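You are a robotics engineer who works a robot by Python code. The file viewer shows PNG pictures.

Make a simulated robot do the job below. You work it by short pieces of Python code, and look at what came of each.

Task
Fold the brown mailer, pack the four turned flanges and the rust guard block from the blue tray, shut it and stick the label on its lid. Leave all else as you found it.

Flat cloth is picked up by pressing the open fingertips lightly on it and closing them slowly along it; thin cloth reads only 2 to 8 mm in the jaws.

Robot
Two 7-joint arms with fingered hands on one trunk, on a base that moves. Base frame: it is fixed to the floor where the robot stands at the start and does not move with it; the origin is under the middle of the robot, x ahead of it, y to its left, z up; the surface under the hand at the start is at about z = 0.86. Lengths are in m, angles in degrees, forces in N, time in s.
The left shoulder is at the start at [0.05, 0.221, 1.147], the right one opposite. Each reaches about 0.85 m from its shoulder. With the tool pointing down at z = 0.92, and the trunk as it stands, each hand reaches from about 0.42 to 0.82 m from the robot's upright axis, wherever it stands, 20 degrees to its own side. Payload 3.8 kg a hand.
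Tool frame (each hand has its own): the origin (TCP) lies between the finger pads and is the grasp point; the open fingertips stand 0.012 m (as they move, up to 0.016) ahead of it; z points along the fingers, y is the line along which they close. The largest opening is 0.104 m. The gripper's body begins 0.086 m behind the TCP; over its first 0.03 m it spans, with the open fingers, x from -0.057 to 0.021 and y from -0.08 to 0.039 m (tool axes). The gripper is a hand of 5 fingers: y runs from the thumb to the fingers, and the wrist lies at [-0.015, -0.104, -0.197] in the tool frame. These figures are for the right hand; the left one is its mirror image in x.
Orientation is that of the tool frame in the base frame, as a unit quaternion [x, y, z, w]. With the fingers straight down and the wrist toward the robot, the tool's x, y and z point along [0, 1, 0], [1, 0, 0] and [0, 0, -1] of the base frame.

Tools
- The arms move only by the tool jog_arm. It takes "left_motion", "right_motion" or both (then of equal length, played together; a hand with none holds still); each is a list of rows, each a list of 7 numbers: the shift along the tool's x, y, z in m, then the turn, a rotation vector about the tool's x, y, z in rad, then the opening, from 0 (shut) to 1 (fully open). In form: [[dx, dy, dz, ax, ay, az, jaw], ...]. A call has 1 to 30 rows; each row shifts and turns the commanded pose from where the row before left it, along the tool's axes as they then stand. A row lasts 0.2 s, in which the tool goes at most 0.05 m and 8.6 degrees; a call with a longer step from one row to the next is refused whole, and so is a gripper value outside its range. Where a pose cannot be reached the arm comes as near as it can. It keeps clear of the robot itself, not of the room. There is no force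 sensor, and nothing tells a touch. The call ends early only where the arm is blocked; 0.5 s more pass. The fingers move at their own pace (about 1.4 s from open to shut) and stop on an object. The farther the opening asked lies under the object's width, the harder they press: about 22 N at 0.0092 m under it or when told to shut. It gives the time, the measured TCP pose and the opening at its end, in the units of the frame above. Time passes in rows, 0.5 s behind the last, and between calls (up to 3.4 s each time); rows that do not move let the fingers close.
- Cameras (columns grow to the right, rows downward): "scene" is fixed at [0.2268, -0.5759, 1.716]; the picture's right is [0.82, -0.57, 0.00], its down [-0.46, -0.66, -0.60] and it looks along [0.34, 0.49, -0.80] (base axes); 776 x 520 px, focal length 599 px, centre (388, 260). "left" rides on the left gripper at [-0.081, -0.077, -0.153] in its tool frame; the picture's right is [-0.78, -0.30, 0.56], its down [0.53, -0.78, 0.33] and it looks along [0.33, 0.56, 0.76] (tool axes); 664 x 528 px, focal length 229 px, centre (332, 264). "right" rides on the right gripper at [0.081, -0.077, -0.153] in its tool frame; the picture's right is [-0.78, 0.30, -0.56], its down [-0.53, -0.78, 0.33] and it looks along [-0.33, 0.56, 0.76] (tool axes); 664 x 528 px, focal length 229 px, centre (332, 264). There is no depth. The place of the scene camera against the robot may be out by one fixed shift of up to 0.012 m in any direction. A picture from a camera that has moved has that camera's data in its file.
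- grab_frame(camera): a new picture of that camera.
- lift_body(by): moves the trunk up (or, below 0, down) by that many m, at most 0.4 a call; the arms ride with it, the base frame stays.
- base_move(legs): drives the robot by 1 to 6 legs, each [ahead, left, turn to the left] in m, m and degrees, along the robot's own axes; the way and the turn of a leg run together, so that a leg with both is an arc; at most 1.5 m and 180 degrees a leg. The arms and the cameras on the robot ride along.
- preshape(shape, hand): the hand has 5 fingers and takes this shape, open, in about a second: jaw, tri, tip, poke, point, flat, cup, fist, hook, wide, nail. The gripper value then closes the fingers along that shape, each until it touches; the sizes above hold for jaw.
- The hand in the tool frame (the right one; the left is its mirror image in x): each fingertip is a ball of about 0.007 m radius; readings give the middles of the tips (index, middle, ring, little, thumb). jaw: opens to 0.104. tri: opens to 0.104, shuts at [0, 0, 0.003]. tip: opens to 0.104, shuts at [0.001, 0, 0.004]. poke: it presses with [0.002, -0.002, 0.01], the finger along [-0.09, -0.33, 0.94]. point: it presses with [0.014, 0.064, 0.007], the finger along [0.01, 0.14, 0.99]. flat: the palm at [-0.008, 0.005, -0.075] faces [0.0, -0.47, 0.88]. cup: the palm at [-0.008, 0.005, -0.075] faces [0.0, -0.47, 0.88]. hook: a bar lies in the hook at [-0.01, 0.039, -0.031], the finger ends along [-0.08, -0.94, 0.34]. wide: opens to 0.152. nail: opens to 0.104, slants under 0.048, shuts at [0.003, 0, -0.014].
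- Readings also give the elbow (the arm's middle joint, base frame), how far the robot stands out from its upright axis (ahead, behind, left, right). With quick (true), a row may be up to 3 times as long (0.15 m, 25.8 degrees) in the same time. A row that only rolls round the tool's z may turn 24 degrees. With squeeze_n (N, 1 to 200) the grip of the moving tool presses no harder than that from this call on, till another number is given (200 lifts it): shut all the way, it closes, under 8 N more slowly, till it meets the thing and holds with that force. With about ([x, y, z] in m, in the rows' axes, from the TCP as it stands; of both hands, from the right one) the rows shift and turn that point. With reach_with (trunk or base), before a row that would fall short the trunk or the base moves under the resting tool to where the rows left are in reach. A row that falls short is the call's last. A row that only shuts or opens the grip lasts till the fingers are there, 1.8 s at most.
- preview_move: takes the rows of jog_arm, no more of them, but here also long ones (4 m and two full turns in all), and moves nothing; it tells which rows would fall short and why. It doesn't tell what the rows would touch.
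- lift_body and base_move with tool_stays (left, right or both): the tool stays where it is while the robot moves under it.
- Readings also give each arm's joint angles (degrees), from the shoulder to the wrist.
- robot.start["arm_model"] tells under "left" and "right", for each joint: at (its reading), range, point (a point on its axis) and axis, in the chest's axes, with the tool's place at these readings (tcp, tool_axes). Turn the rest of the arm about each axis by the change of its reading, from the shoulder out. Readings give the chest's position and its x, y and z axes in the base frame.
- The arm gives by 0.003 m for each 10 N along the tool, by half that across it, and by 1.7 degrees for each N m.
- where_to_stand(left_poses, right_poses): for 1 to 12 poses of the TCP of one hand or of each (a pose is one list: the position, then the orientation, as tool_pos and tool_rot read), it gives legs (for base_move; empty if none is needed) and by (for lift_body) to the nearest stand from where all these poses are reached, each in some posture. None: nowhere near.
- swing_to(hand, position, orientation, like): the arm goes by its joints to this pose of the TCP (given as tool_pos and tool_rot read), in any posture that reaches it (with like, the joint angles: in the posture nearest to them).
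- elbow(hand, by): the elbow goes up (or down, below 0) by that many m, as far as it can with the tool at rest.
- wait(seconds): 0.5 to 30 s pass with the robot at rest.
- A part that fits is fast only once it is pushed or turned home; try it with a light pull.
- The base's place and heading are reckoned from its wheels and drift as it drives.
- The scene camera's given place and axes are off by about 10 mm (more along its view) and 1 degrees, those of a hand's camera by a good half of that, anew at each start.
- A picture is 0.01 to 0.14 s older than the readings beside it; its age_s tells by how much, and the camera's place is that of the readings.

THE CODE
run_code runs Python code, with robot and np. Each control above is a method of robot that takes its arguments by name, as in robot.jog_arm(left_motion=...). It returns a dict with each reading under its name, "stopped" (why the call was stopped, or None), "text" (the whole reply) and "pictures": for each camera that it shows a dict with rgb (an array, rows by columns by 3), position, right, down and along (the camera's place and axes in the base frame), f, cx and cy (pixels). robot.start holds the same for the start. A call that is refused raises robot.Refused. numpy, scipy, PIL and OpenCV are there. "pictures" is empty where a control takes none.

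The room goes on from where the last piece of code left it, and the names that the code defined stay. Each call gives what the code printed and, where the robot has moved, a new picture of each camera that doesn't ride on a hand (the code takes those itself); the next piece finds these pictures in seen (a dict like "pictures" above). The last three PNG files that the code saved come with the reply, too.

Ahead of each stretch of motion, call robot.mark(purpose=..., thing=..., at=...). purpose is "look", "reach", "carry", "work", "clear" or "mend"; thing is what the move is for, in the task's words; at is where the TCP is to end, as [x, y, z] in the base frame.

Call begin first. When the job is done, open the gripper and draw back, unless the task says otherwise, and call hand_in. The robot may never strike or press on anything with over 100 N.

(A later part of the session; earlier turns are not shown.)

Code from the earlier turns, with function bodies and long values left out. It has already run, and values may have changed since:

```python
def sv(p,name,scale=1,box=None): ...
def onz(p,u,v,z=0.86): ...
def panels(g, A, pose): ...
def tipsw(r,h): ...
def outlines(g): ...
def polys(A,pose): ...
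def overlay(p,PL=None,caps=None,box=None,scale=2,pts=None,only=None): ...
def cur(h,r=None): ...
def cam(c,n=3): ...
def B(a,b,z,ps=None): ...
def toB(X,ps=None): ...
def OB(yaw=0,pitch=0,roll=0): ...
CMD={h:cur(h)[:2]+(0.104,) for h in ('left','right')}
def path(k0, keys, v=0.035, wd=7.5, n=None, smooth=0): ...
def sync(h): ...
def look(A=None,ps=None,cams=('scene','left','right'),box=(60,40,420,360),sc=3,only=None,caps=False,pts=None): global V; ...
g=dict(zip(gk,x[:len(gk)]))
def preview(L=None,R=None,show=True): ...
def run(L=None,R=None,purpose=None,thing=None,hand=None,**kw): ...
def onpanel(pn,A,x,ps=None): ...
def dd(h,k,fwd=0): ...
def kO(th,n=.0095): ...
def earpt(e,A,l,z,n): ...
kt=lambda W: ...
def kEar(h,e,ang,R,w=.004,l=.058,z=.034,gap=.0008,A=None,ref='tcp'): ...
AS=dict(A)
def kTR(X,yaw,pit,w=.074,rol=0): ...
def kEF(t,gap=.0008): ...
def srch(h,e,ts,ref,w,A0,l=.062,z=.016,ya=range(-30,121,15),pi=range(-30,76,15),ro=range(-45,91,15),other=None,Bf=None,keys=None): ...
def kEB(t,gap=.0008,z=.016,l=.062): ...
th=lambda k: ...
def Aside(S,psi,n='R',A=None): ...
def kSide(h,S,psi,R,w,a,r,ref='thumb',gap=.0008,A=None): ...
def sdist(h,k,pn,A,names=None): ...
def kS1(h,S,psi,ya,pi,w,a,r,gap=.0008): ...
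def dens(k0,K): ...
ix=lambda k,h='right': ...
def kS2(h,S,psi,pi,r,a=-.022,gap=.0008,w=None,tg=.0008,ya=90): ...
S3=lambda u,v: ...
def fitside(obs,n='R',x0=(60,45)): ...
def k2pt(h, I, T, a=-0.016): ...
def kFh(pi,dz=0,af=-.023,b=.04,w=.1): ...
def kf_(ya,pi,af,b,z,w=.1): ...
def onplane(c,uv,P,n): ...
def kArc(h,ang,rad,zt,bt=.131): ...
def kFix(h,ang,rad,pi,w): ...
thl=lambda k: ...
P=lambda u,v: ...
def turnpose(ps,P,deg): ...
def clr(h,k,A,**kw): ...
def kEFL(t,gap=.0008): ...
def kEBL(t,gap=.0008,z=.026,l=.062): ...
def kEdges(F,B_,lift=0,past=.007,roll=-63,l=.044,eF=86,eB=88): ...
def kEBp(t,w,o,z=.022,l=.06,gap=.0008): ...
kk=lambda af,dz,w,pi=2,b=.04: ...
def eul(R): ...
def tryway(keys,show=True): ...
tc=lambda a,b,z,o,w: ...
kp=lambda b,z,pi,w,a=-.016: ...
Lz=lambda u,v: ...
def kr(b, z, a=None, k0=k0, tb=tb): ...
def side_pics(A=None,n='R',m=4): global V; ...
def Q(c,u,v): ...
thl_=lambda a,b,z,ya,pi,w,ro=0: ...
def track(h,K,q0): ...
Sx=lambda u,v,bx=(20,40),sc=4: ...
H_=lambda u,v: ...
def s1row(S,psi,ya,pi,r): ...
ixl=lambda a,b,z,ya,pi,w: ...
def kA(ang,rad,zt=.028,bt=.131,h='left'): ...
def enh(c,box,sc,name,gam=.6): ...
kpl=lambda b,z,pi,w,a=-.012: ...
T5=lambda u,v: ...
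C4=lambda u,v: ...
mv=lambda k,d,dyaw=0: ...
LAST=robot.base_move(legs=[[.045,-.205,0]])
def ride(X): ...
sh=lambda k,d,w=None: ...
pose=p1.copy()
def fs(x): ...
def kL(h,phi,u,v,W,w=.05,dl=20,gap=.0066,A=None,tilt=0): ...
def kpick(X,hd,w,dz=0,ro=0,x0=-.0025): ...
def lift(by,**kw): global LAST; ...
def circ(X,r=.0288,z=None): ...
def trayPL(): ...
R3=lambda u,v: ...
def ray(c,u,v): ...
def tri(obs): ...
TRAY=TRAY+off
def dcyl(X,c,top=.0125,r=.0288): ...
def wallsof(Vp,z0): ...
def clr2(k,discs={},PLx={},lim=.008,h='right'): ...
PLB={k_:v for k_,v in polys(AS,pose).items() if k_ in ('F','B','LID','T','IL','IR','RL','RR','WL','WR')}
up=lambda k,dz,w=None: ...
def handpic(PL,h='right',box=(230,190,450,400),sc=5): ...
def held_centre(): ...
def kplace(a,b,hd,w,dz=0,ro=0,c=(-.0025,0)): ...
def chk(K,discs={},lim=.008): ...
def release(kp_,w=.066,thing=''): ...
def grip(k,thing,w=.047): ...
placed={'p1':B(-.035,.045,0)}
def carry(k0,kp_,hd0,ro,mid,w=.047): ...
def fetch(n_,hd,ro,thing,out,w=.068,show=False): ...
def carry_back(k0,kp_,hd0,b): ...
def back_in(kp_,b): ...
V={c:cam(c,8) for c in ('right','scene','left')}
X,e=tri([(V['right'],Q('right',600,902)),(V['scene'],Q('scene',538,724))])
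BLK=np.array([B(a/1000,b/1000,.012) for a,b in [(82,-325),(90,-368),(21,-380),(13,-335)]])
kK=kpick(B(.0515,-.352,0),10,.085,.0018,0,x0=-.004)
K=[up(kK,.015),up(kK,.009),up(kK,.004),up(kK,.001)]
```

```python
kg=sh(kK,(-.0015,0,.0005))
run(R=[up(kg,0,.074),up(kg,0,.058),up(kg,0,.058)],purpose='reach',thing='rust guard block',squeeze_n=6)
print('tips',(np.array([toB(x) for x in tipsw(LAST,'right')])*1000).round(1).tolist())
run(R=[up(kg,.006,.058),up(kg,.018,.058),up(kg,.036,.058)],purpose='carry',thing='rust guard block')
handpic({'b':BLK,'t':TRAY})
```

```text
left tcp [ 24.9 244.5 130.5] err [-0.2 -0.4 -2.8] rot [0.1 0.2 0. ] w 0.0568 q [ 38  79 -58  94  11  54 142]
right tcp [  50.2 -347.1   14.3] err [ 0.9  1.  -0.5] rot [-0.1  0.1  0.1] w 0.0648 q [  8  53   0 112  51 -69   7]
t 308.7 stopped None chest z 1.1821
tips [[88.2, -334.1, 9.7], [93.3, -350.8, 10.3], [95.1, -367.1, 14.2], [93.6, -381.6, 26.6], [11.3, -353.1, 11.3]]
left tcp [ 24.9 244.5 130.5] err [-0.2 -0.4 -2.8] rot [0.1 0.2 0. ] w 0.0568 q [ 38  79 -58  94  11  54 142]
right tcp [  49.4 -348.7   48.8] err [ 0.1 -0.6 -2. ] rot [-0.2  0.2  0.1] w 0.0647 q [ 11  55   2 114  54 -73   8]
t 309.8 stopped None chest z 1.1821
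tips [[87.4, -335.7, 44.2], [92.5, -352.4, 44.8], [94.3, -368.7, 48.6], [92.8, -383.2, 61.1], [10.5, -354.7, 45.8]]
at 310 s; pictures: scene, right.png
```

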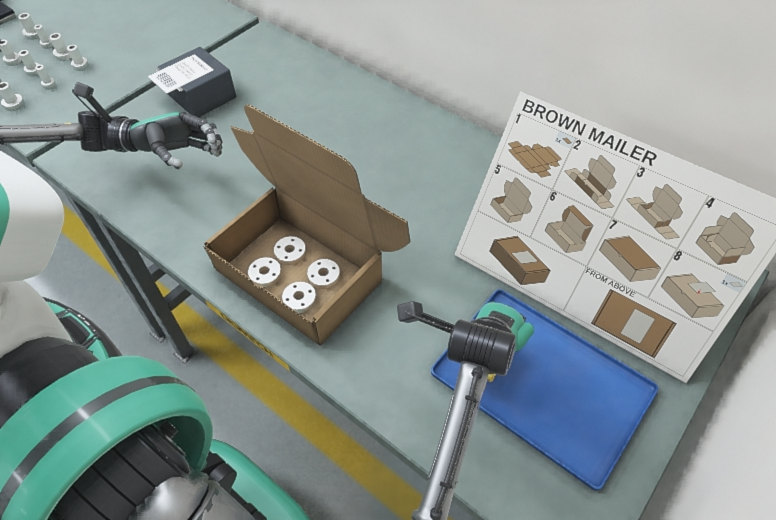

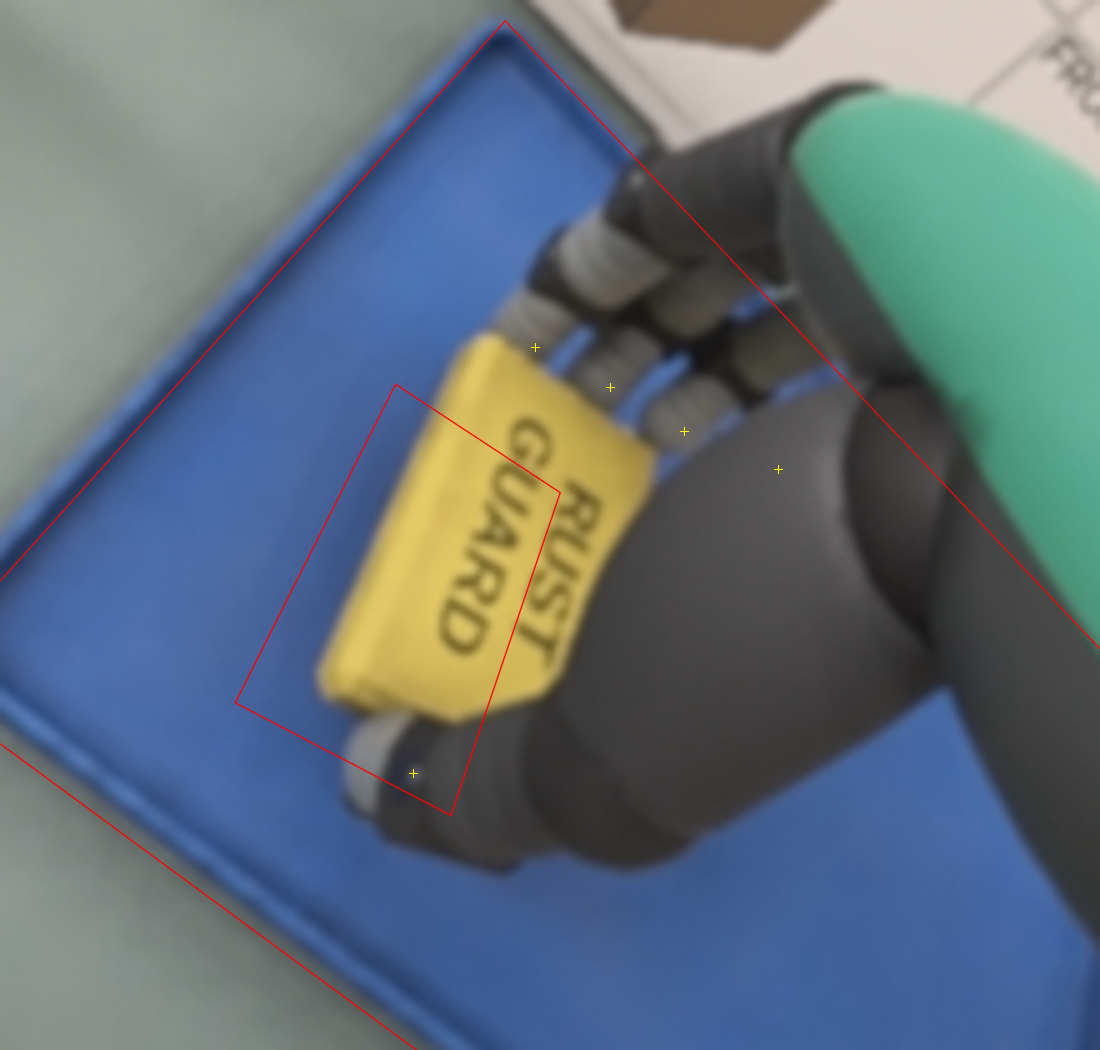

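```python
kpb=kplace(-.005,-.038,2,.058,.012,0,(-.004,0))
keys=[(B(.020,-.30,.095),OB(9),.058),(B(-.024,-.20,.122),OB(6),.058),(B(-.026,-.09,.122),OB(3),.058),sh(kpb,(-.014,0,.075)),sh(kpb,(-.003,0,.03))]
K=path(CMD['right'],keys,v=.04,smooth=1)+[up(kpb,.014),up(kpb,.005),kpb]
chk(K+[up(kpb,0,.08),sh(kpb,(-.004,0,.03),.08),sh(kpb,(-.016,0,.07),.08)],placed,lim=.015); preview(R=K)
```

```text
[  33. -322.   75.] [ 9. -0.  0.]   
[  17. -291.   94.] [ 9. -0.  0.]   
[   1. -258.  106.] [ 8. -0.  0.]   
[ -14. -223.  116.] [ 7. -0.  0.]   
[ -22. -184.  120.] [ 6. -0.  0.]   
[ -25. -145.  122.] [ 5. -0.  0.]   
[ -25. -106.  120.] [ 3. -0.  0.]   
[-23. -68. 113.] [ 3. -0.  0.]   
[-17. -37.  91.] [ 2. -0.  0.]   
[ -8. -34.  54.] [ 2. -0.  0.]   
[ -5. -34.  38.] [ 2. -0.  0.]   
[ -5. -34.  29.] [ 2. -0.  0.]  p2:thumb3,8 p4:index3,6 
[ -5. -34.  24.] [ 2. -0.  0.]  p2:thumb3,3 p4:index3,1 
[ -5. -34.  24.] [ 2. -0.  0.]  p2:thumb3,3 p4:index3,1 
[ -9. -34.  54.] [ 2. -0.  0.]   
[-21. -34.  94.] [ 2. -0.  0.]   
preview(13 rows): every row is in reach
at 310 s; pictures: scene
```

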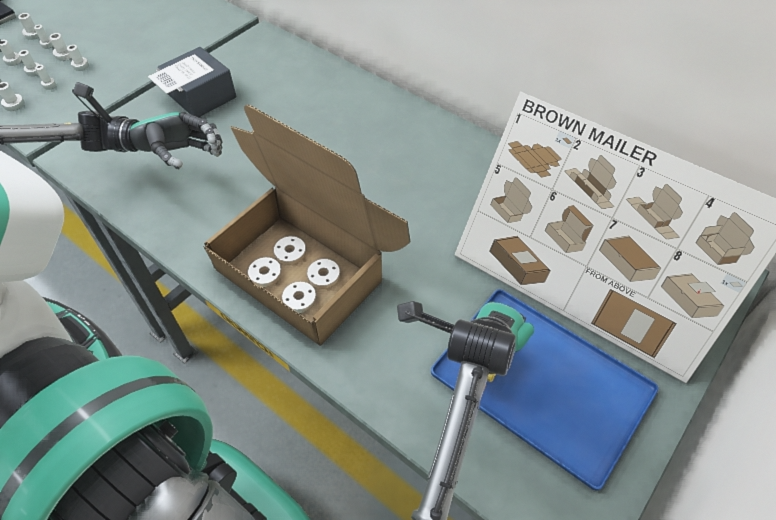

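```python
run(R=K,purpose='carry',thing='rust guard block')
handpic({**PLB,**{k_:circ(X,z=pose[2]+.0125) for k_,X in placed.items()}},box=(150,130,500,480),sc=3)
```

```text
left tcp [ 23.7 245.1 131.3] err [-1.5  0.2 -2. ] rot [ 0.1  0.  -0.1] w 0.0568 q [ 38  79 -58  94  11  54 142]
right tcp [ -5.3 -34.2  24.9] err [-0.1 -0.2  0.9] rot [0.  0.2 0.2] w 0.0649 q [ 38  26 -52 124  13 -98  56]
t 312.8 stopped None chest z 1.1827
tips [[34.2, -26.7, 20.3], [34.7, -43.2, 21.2], [36.4, -60.3, 24.7], [32.9, -74.4, 37.1], [-46.9, -35.4, 22.3]]
at 313 s; pictures: scene, right.png
```

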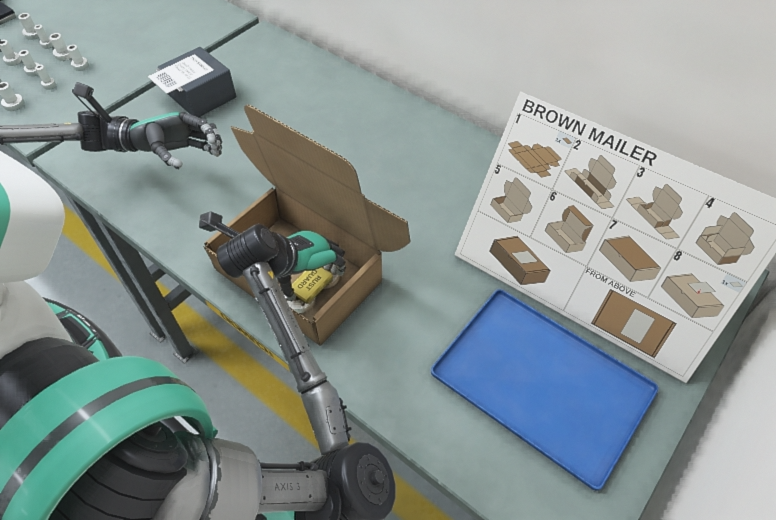

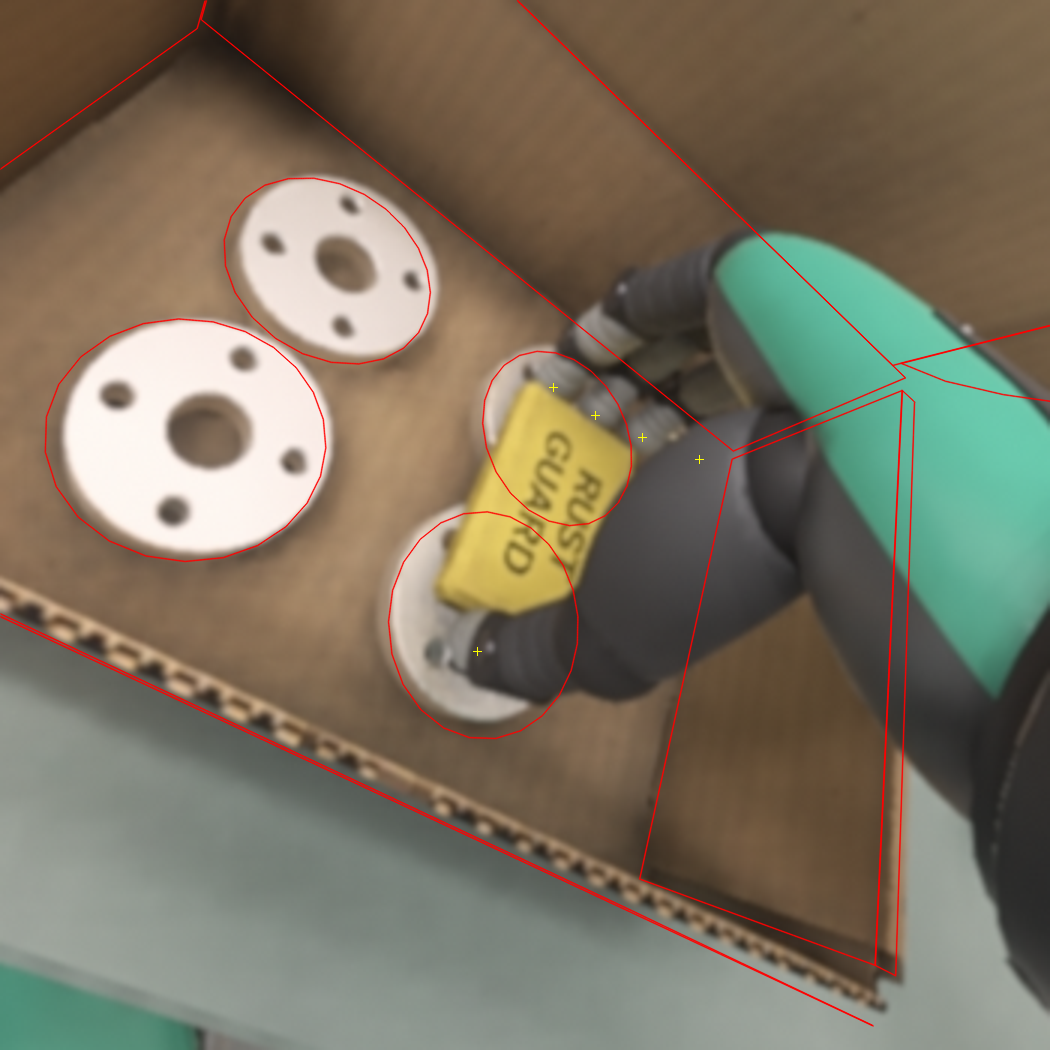

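```python
AS.update(F=88.5)
o=np.array(outlines(g)['WL']); print((o*1000).round(1).tolist()); print((np.array(outlines(g)['T'])*1000).round(1).tolist())
E=np.vstack([np.linspace(o[i],o[(i+1)%len(o)],40) for i in range(len(o))])
def wingpen(phi,W,Bv=86):
    A=dict(AS,B=Bv,LID=180-Bv-phi,WL=W); T=panels(g,A,pose)['WL']; Y=toB(E@T[:3,:2].T+T[:3,3])
    def sd(lo,hi): 
        d=np.maximum(np.array(lo)-Y,Y-np.array(hi)); return np.where((d<0).all(1),d.max(1),np.linalg.norm(np.maximum(d,0),axis=1))
    return round((min(sd([-.0733,.1157,0],[.0733,.1242,.077]).min(),sd([-.08,.122,0],[.08,.1242,.077]).min())-.001)*1000,1)
Ws=(10,20,30,40,50,60,70,80,85,90)
print('   ',Ws)
for phi in (95,90,85,80,75,70,65,60): print(phi,[float(wingpen(phi,W)) for W in Ws])
V['left']=cam('left',8); sv(overlay(V['left'],polys(AS,pose),None,(290,200,500,440),5,only=('LID','WL','T','SL','RL','B','F')),'left.png')
```

```text
[[3.0, 0.0], [8.0, 16.0], [18.0, 31.0], [31.0, 44.0], [48.0, 56.0], [67.1, 65.4], [123.9, 65.4], [148.0, 0.0]]
[[0.0, -108.0], [55.0, -108.0], [63.0, -104.0], [67.0, -96.0], [67.0, 96.0], [63.0, 104.0], [55.0, 108.0], [0.0, 108.0]]
    (10, 20, 30, 40, 50, 60, 70, 80, 85, 90)
95 [4.6, 3.5, 2.9, 3.0, 3.8, 4.4, 4.1, 4.0, 4.3, 4.8]
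90 [4.1, 2.9, 2.3, 2.5, 3.1, 3.2, 2.9, 2.9, 3.3, 3.9]
85 [3.6, 2.4, 1.8, 1.9, 2.3, 2.1, 1.8, 1.9, 2.4, 3.1]
80 [3.1, 1.8, 1.3, 1.3, 1.4, 1.0, 0.7, 0.9, 1.6, 2.5]
75 [2.6, 1.2, 0.7, 0.5, 0.4, -0.1, -0.4, -0.3, 0.8, 2.1]
70 [2.0, 0.7, 0.1, -0.3, -0.8, -1.2, -1.6, -1.1, 0.4, 2.1]
65 [1.4, 0.1, -0.5, -1.2, -2.0, -2.6, -3.1, -2.0, -0.5, 2.1]
60 [0.9, -0.4, -1.2, -1.9, -2.6, -4.0, -4.3, -3.4, -1.2, 2.1]
at 313 s; pictures: left.png
```

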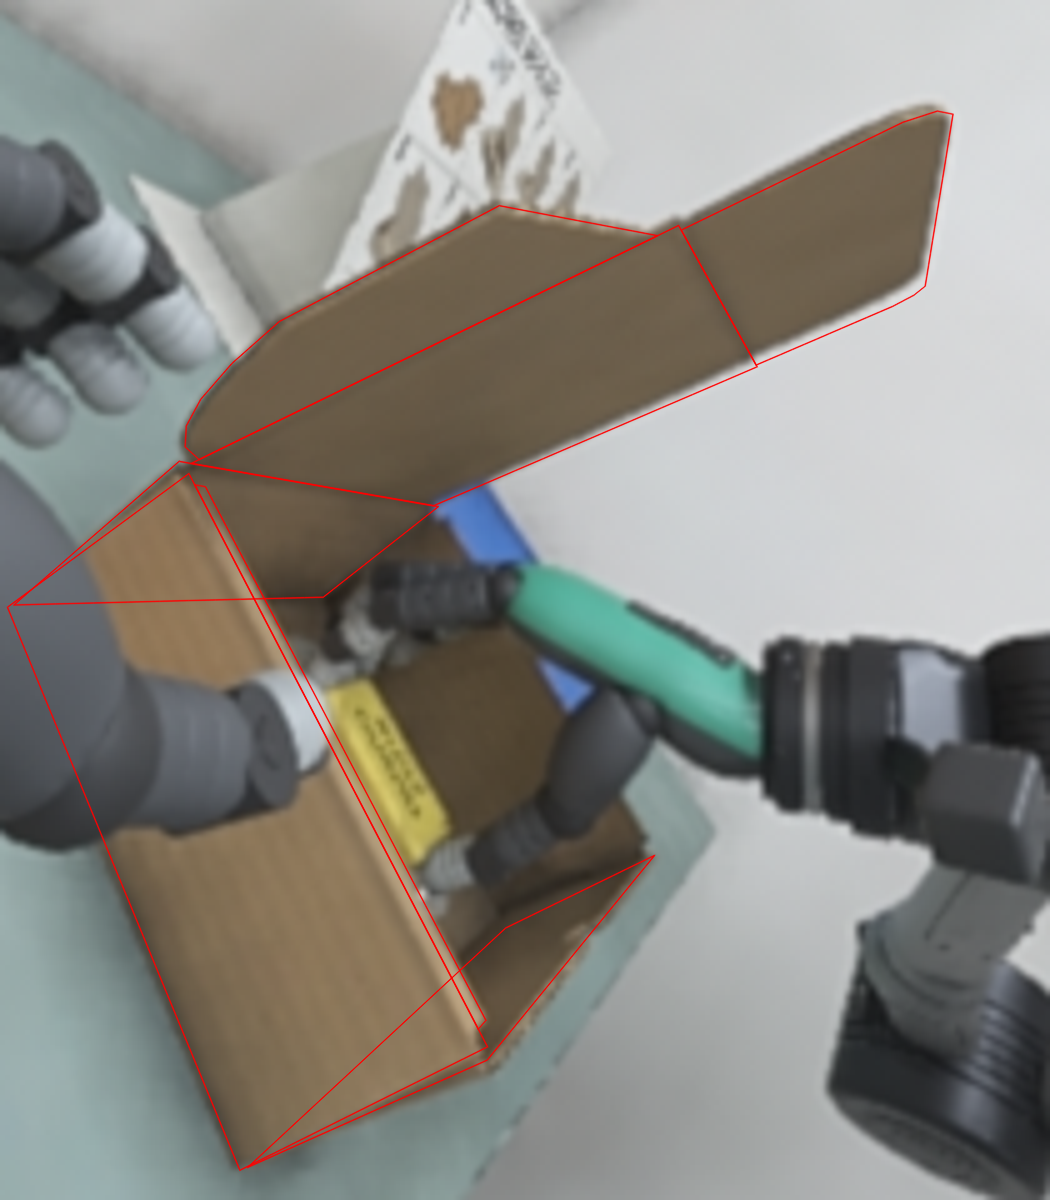

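```python
def Alid(phi,T=0,WL=None,WR=None,A=None):
    A=dict(A or AS); A['LID']=180-A['B']-phi; A['T']=T
    if WL is not None: A['WL']=WL
    if WR is not None: A['WR']=WR
    return A
def kT(phi,T,lead,w,t=.043,b=-.015,dn=0):
    A=Alid(phi,T); X=onpanel('T',A,(t,b,dn)); R=OB(0,90-phi+T+lead); return (X-R@np.array([0,0,.003]),R,w),A
kt0,_=kT(79.5,0,18,.04)
keys=[sh(kpb,(-.004,0,.03),.08),sh(kpb,(-.022,.002,.085),.078),(B(-.058,-.025,.19),OB(1,10),.07),(B(-.045,-.018,.295),OB(0,24),.058),(B(.005,-.015,.318),OB(0,29),.05),sh(kt0,(-.008,0,.030),.045),kt0]
KA=path(up(kpb,-.001,.08),keys,v=.036,smooth=1)
q=np.array(LAST['right_joint angles'],float)
for k in KA: print((toB(k[0])*1000).round(),round(k[2],3),clr('right',k,AS,q=q,other=CMD['left'],lim=.015),dd('right',k))
fold=[(76,1,20),(72,5,22),(69,14,21),(69,26,17),(71,38,12),(74,50,7),(78,62,2),(82,73,-3),(86,83,-7),(89,91,-10),(90,96,-12)]
KF=[]
for phi,T,ld in fold:
    k,A_=kT(phi,T,ld,0); KF.append(k); print(phi,T,(toB(k[0])*1000).round(),np.round(eul(k[1])),clr('right',k,A_,q=q,other=CMD['left'],lim=.008),dd('right',k))
preview(R=KA+[up(kt0,0,0)]+KF)
```

```text
[-11. -34.  56.] 0.08 q[46, 29, -55, 127, 19, -102, 61]  0.334
[-20. -33.  87.] 0.079 q[57, 32, -61, 129, 29, -104, 69] F:thumb3,13 0.321
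[-31. -31. 119.] 0.077 q[72, 35, -70, 132, 39, -103, 79]  0.307
[-43. -28. 150.] 0.074 q[88, 37, -79, 136, 47, -101, 88]  0.29
[-51. -26. 181.] 0.071 q[103, 37, -86, 138, 54, -98, 96]  0.278
[-55. -23. 214.] 0.067 q[116, 36, -90, 140, 59, -96, 101]  0.272
[-51. -21. 247.] 0.063 q[124, 35, -92, 139, 62, -94, 102]  0.274
[-43. -19. 279.] 0.059 q[129, 35, -92, 138, 63, -94, 102]  0.28
[-24. -17. 304.] 0.055 q[131, 35, -92, 135, 60, -94, 100]  0.293
[  7. -15. 313.] 0.05 q[128, 34, -92, 131, 55, -92, 97]  0.312
[ 36. -15. 300.] 0.045 q[124, 34, -93, 128, 50, -90, 94]  0.328
[ 49. -15. 270.] 0.04 q[118, 34, -95, 127, 44, -89, 95] T:little3,13 0.33
76 1 [ 36. -15. 267.] [-0. 35. -0.] q[116, 34, -96, 133, 35, -94, 99] T:little3,-7 0.305
72 5 [ 19. -15. 262.] [-0. 45. -0.] q[112, 32, -100, 139, 19, -102, 103] T:little3,-6 0.277
69 14 [  4. -15. 254.] [-0. 56.  0.] q[102, 31, -102, 142, -4, -111, 99] T:little3,-7 0.262
69 26 [ -3. -15. 248.] [-0. 64.  0.] q[81, 32, -97, 141, -31, -109, 85] T:little3,-6 0.264
71 38 [ -3. -15. 244.] [-0. 69. -0.] q[60, 33, -86, 139, -50, -97, 75] T:little3,-4 0.273
74 50 [  1. -15. 240.] [-0. 73. -0.] q[46, 32, -78, 137, -61, -87, 73] T:little3,-2 0.285
78 62 [ 10. -15. 237.] [-0. 76.  0.] q[38, 31, -72, 134, -68, -79, 74] T:little3,-1 0.298
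82 73 [ 19. -15. 233.] [-0. 78.  0.] q[33, 30, -67, 131, -72, -73, 76] T:thumb1,-1 0.31
86 83 [ 29. -15. 230.] [-0. 80.  0.] q[30, 28, -64, 129, -76, -69, 78] T:thumb1,-2 0.324
89 91 [ 37. -15. 226.] [-0. 82.  0.] q[28, 28, -62, 126, -80, -66, 81] T:thumb1,-3 0.336
90 96 [ 40. -15. 223.] [-0. 84.  0.] q[27, 27, -61, 124, -84, -65, 84] T:thumb1,-4 0.345
preview(24 rows): every row is in reach
at 313 s; pictures: scene
```

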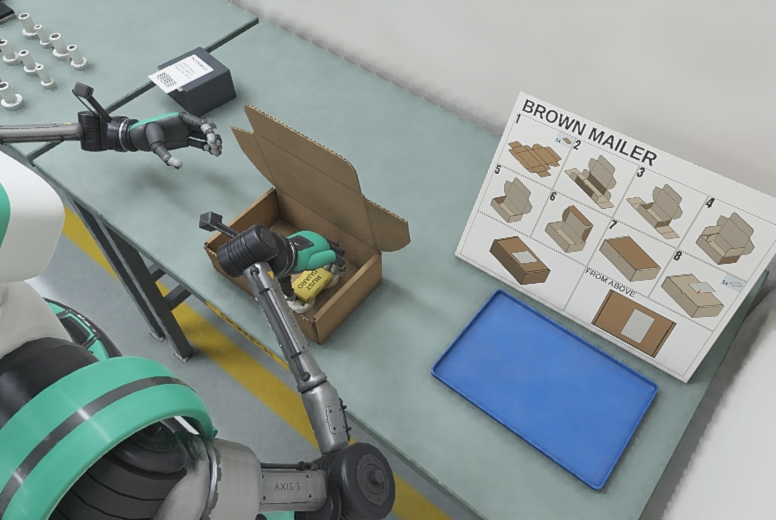

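```python
bT=.03
kt0,_=kT(79.5,0,15,.036,b=bT)
keys=[sh(kpb,(-.004,0,.03),.08),sh(kpb,(-.022,.008,.085),.078),(B(-.056,.005,.19),OB(1,10),.07),(B(-.043,.025,.295),OB(0,22),.058),(B(.005,bT,.318),OB(0,26),.048),sh(kt0,(-.006,0,.030),.04),kt0]
KA=path(up(kpb,-.001,.08),keys,v=.036,smooth=1)+[kt0]
q=np.array(LAST['right_joint angles'],float)
for k in KA: print((toB(k[0])*1000).round(),round(k[2],3),clr('right',k,AS,q=q,other=CMD['left'],lim=.015),dd('right',k))
KF=[kT(phi,T,ld,0,b=bT)[0] for phi,T,ld in fold]
assert preview(R=KA+[up(kt0,0,0)]+KF)
run(R=[up(kpb,-.001,.072),up(kpb,-.001,.08)],purpose='clear',thing='rust guard block',squeeze_n=200)
run(R=KA,purpose='reach',thing='tuck flap of the brown mailer')
look(AS,box=(170,40,450,360),sc=4,pts=tipsw(LAST,'right'))
```

```text
[-11. -33.  56.] 0.08 q[46, 28, -55, 126, 19, -102, 61]  0.334
[-20. -29.  88.] 0.079 q[58, 31, -61, 129, 29, -104, 69] F:thumb3,13 0.323
[-31. -21. 119.] 0.077 q[73, 33, -71, 131, 39, -104, 80]  0.312
[-41. -11. 149.] 0.074 q[90, 33, -81, 133, 47, -101, 90]  0.302
[-50.   0. 180.] 0.071 q[105, 31, -88, 135, 55, -98, 99]  0.297
[-52.   9. 212.] 0.067 q[118, 28, -92, 134, 61, -95, 104]  0.297
[-49.  16. 245.] 0.064 q[126, 27, -93, 133, 65, -94, 105]  0.303
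[-42.  22. 277.] 0.06 q[131, 26, -93, 131, 66, -93, 105]  0.313
[-25.  27. 304.] 0.054 q[133, 25, -93, 128, 65, -93, 102]  0.328
[  7.  30. 313.] 0.048 q[131, 25, -93, 123, 60, -91, 99]  0.348
[ 37.  30. 300.] 0.041 q[126, 25, -94, 120, 55, -89, 96]  0.364
[ 49.  30. 270.] 0.036 q[121, 24, -96, 120, 50, -89, 97] T:little3,12 0.364
[ 49.  30. 270.] 0.036 q[120, 24, -95, 120, 49, -89, 97] T:little3,12 0.364
preview(25 rows): every row is in reach
left tcp [ 23.7 245.2 131.2] err [-1.5  0.3 -2.1] rot [ 0.1  0.  -0.1] w 0.0568 q [ 38  79 -58  94  11  54 142]
right tcp [ -4.8 -33.3  23. ] err [ 0.3  0.7 -0. ] rot [ 0.1 -0.2  0.2] w 0.0815 q [ 38  27 -53 124  12 -98  56]
t 314.5 stopped None chest z 1.1826
left tcp [ 24.  245.2 131.1] err [-1.1  0.3 -2.2] rot [-0.   0.1  0.1] w 0.0568 q [ 36  79 -56  95  11  53 143]
right tcp [ 47.3  30.  267.6] err [-1.5  0.  -2.4] rot [-0.1  0.4  0.2] w 0.0356 q [109  25 -85 120  43 -96  90]
t 317.6 stopped None chest z 1.1769
at 318 s; pictures: scene, scene.png, left.png, right.png
```

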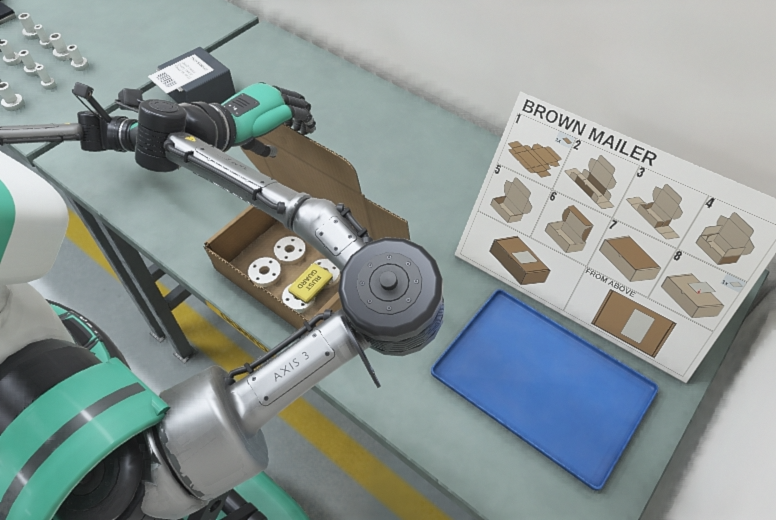

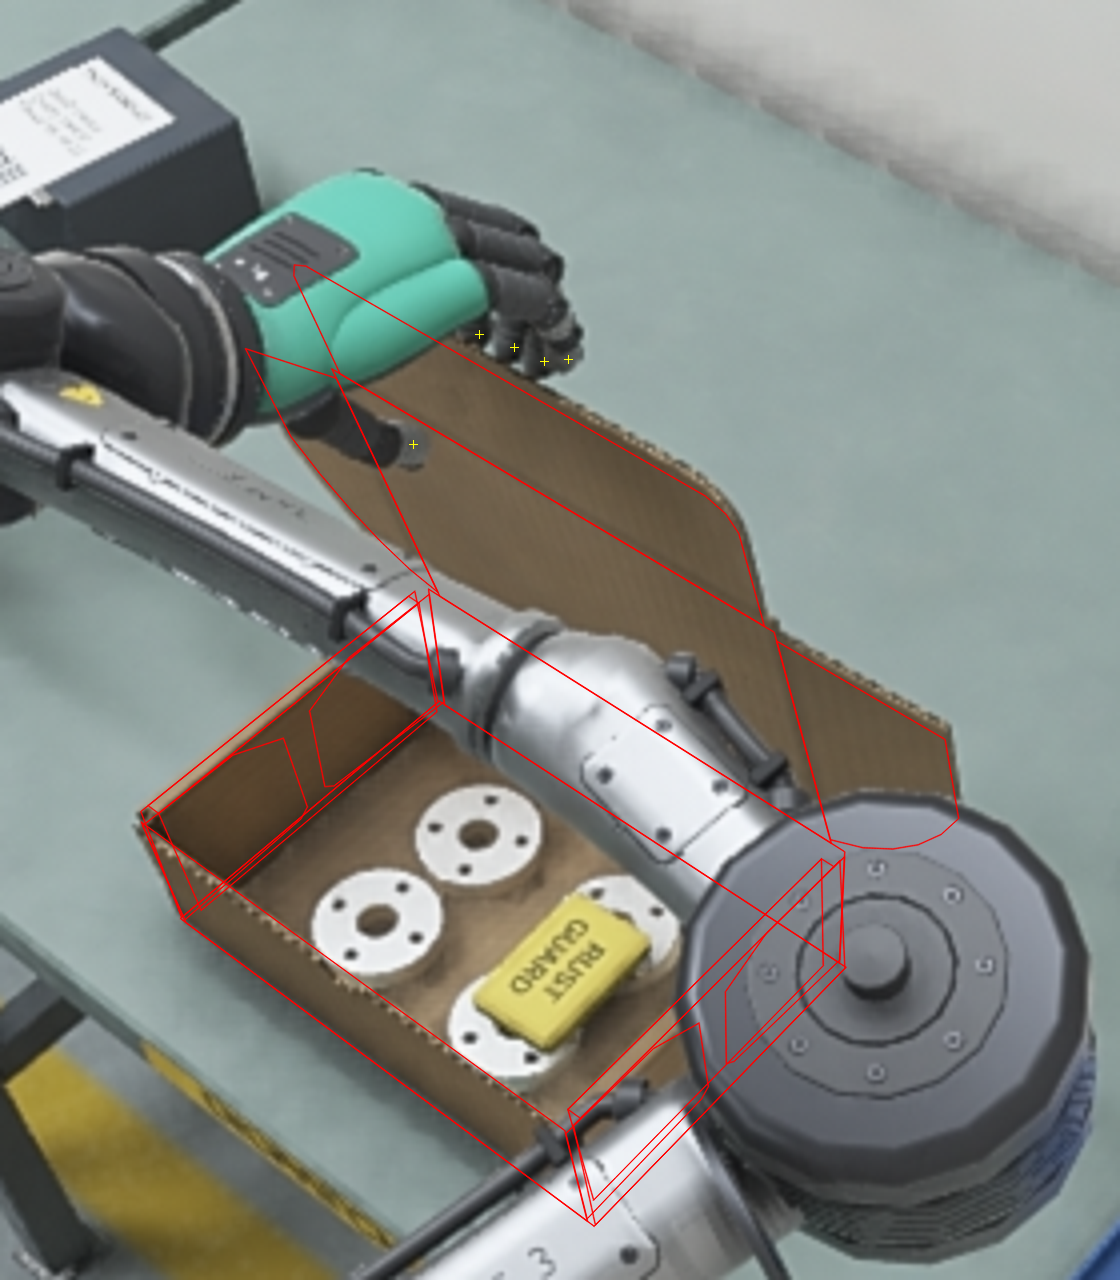

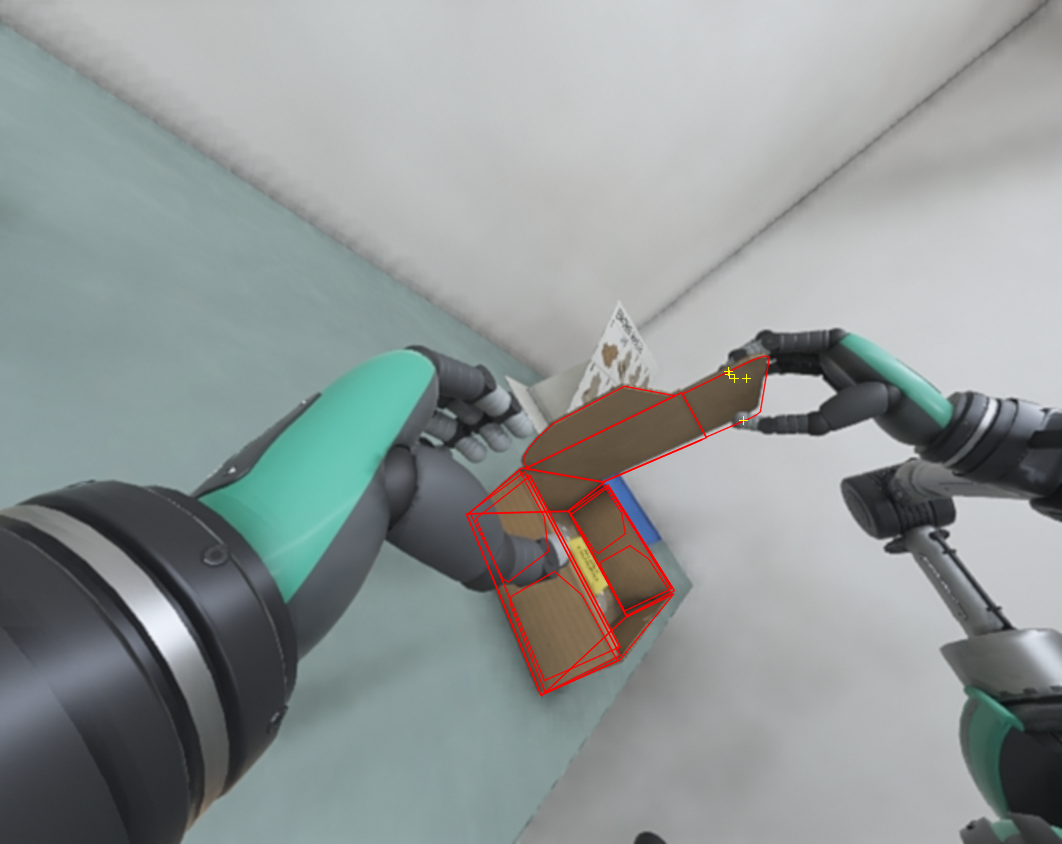

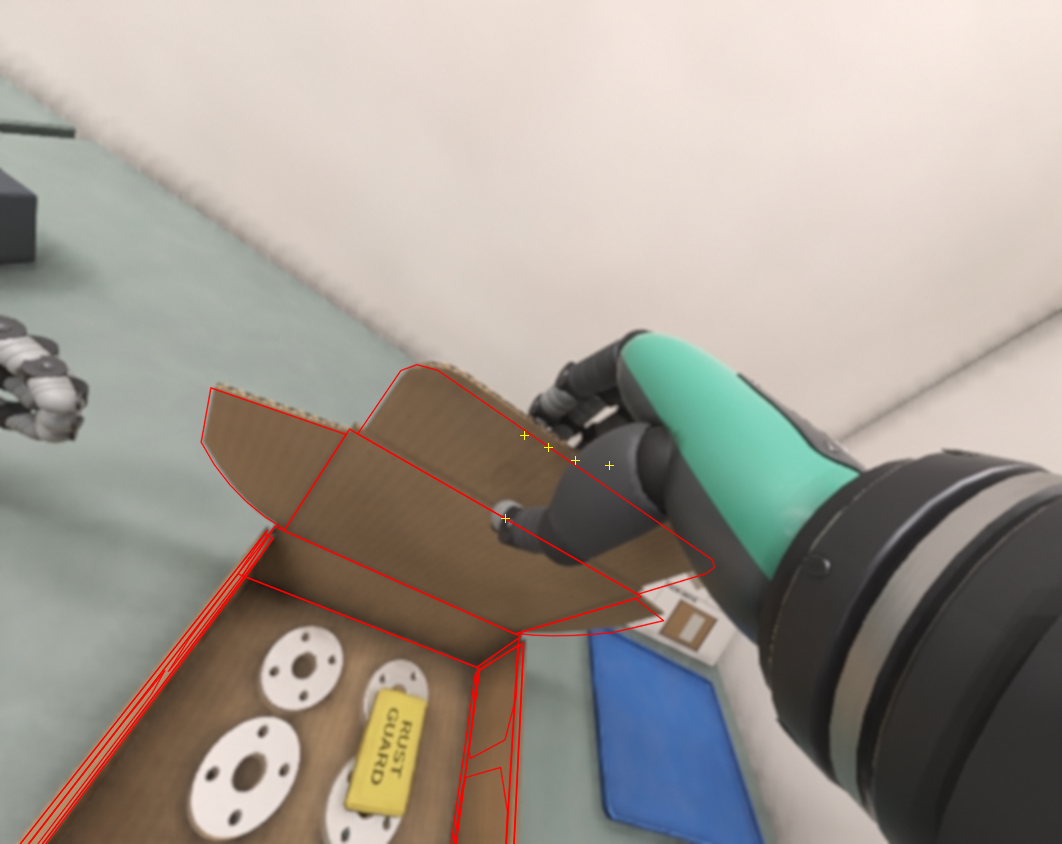

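```python
sync('right'); Tt=panels(g,AS,pose)['T']; p_,R_,_=cur('right'); print('tcp in tuck frame',(((p_+R_@[0,0,.003]-Tt[:3,3])@Tt[:3,:3])*1000).round(1))
tT=.0405
k0_=kT(79.5,0,15,0,t=tT,b=bT)[0]
run(R=[(k0_[0],k0_[1],.02),k0_,k0_],purpose='reach',thing='tuck flap of the brown mailer')
print(LAST['right_fingertips'])
KF=[kT(phi,T,ld,0,t=tT,b=bT)[0] for phi,T,ld in fold]
run(R=dens(CMD['right'],KF[:6]),purpose='work',thing='tuck flap of the brown mailer')
print(LAST['right_fingertips'])
look(Alid(74,50),box=(170,40,450,360),sc=4,pts=tipsw(LAST,'right'),cams=('left','right'))
```

```text
tcp in tuck frame [40.9 30.   1.9]
left tcp [ 24.2 245.2 131. ] err [-1.   0.3 -2.3] rot [-0.   0.1  0.1] w 0.0568 q [ 36  79 -56  95  11  53 143]
right tcp [ 48.9  29.7 266.5] err [-0.3 -0.3 -1. ] rot [-0.   0.2 -0.1] w 0.0 q [109  25 -85 120  43 -96  90]
t 319.8 stopped None chest z 1.1768
[[0.0047, 0.0042, 0.0032], [-0.0097, 0.005, 0.0025], [-0.0282, 0.0058, 0.0011], [-0.0431, 0.0074, -0.0121], [0.0004, -0.0081, 0.0027]]
left tcp [ 24.  245.1 131. ] err [-1.2  0.3 -2.3] rot [ 0.   0.1 -0.1] w 0.0568 q [ 36  80 -56  95  11  53 143]
right tcp [  4.9  30.8 240.8] err [1.2 0.8 1.8] rot [-0.1  0.3 -0. ] w 0.0 q [ 146  -18 -134  130   36 -115  159]
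t 322.2 stopped None chest z 1.1766
[[0.0039, 0.005, 0.0028], [-0.0104, 0.0052, 0.0032], [-0.0282, 0.0056, 0.0001], [-0.0422, 0.0078, -0.0121], [-0.0009, -0.0068, 0.003]]
at 322 s; pictures: scene, left.png, right.png
```

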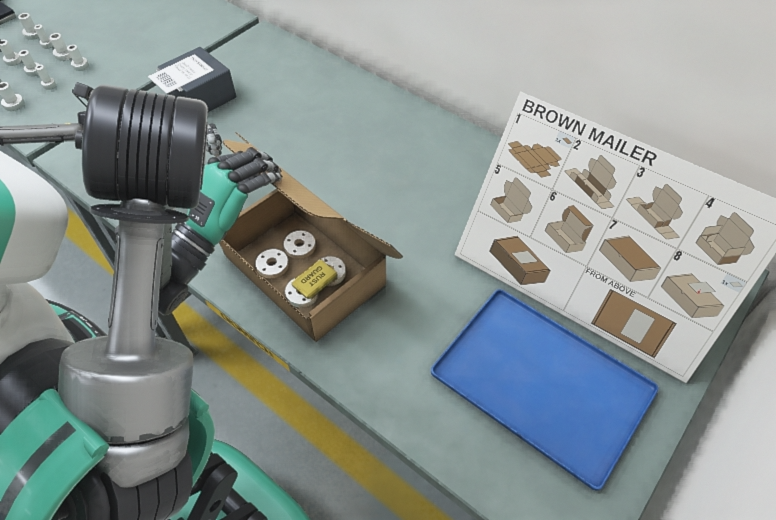

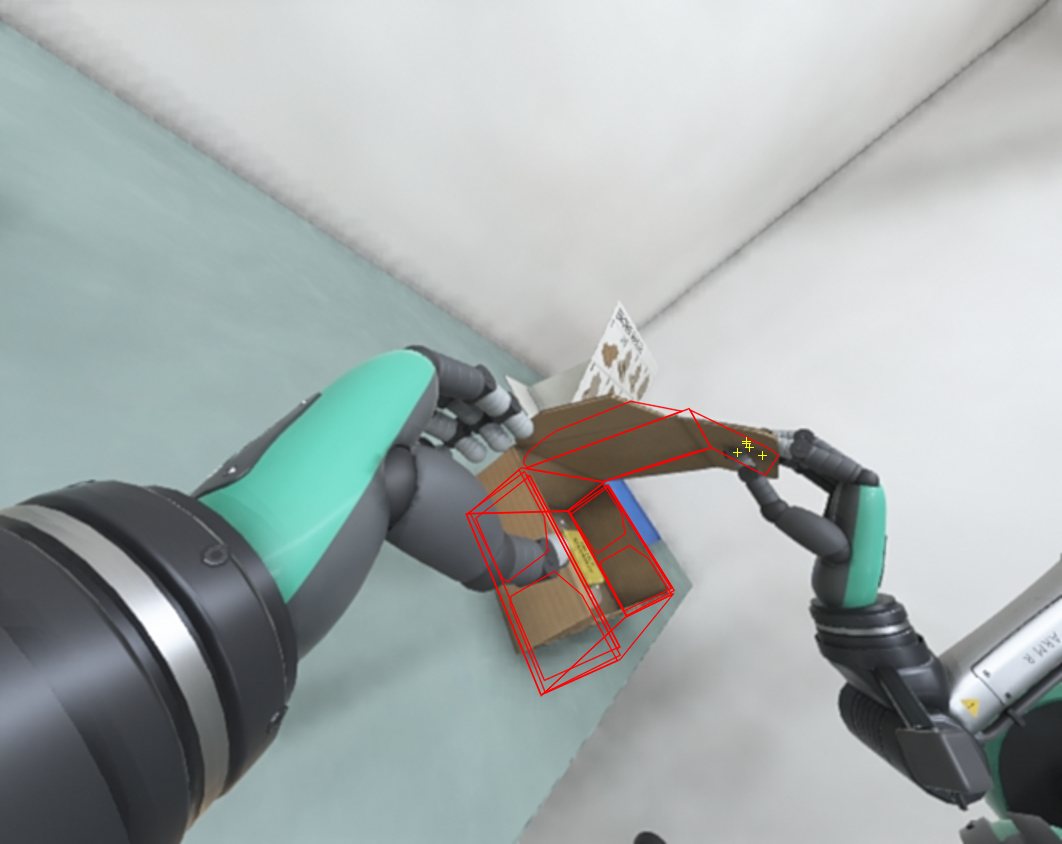

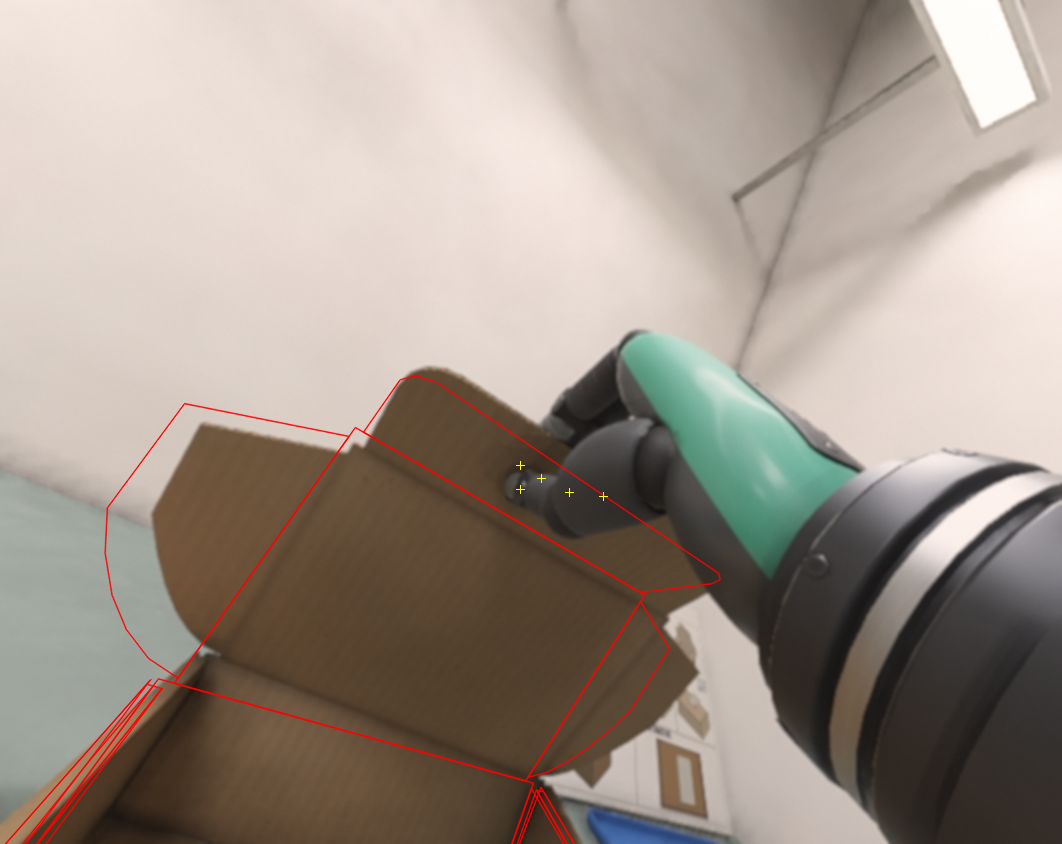

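```python
V={c:cam(c,8) for c in ('left','right','scene')}
enh('scene',(200,120,420,350),5,'scene.png',.9); enh('left',(280,230,500,420),5,'left.png',.9); enh('right',(0,200,480,528),2,'right.png',.9)
print(LAST['text'])
```

```text
t: 322.2
left_tool_pos: [0.3887, 0.2413, 0.9935]
left_tool_rot: [0.495, 0.513, -0.443, 0.544]
left_grip_width: 0.0568
left_shape: jaw
left_fingertips: [[-0.0065, 0.0353, 0.004], [0.011, 0.0372, 0.004], [0.0276, 0.0359, -0.0001], [0.0426, 0.0392, -0.0116], [0.0006, -0.0378, 0.0031]]
left_joint angles: [36.1, 79.5, -55.6, 94.9, 10.6, 53.2, 142.7]
left_elbow: [-0.0316, 0.3867, 1.1114]
right_tool_pos: [0.4324, 0.0306, 1.1033]
right_tool_rot: [0.48, 0.647, 0.475, 0.354]
right_grip_width: 0.0
right_shape: jaw
right_fingertips: [[0.0039, 0.005, 0.0028], [-0.0104, 0.0052, 0.0032], [-0.0282, 0.0056, 0.0001], [-0.0422, 0.0078, -0.0121], [-0.0009, -0.0068, 0.003]]
right_joint angles: [145.9, -17.7, -134.3, 130.5, 36.0, -114.6, 159.1]
right_elbow: [0.2733, -0.1634, 1.3675]
right joints allow a turn about the tool's z of: [0.0, -10.0]
trunk travel left (down, up): [-0.249, 0.207]
robot x, y, heading: [0.0167, -0.1228, 16.3]
stands out: [0.532, 0.385, 0.565, 0.337]
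chest position: [0.0203, -0.1206, 1.1766]
chest axes: [[0.9538, 0.2781, -0.1135], [-0.2799, 0.96, -0.0003], [0.1089, 0.0321, 0.9935]]
at 322 s; pictures: scene.png, left.png, right.png
```

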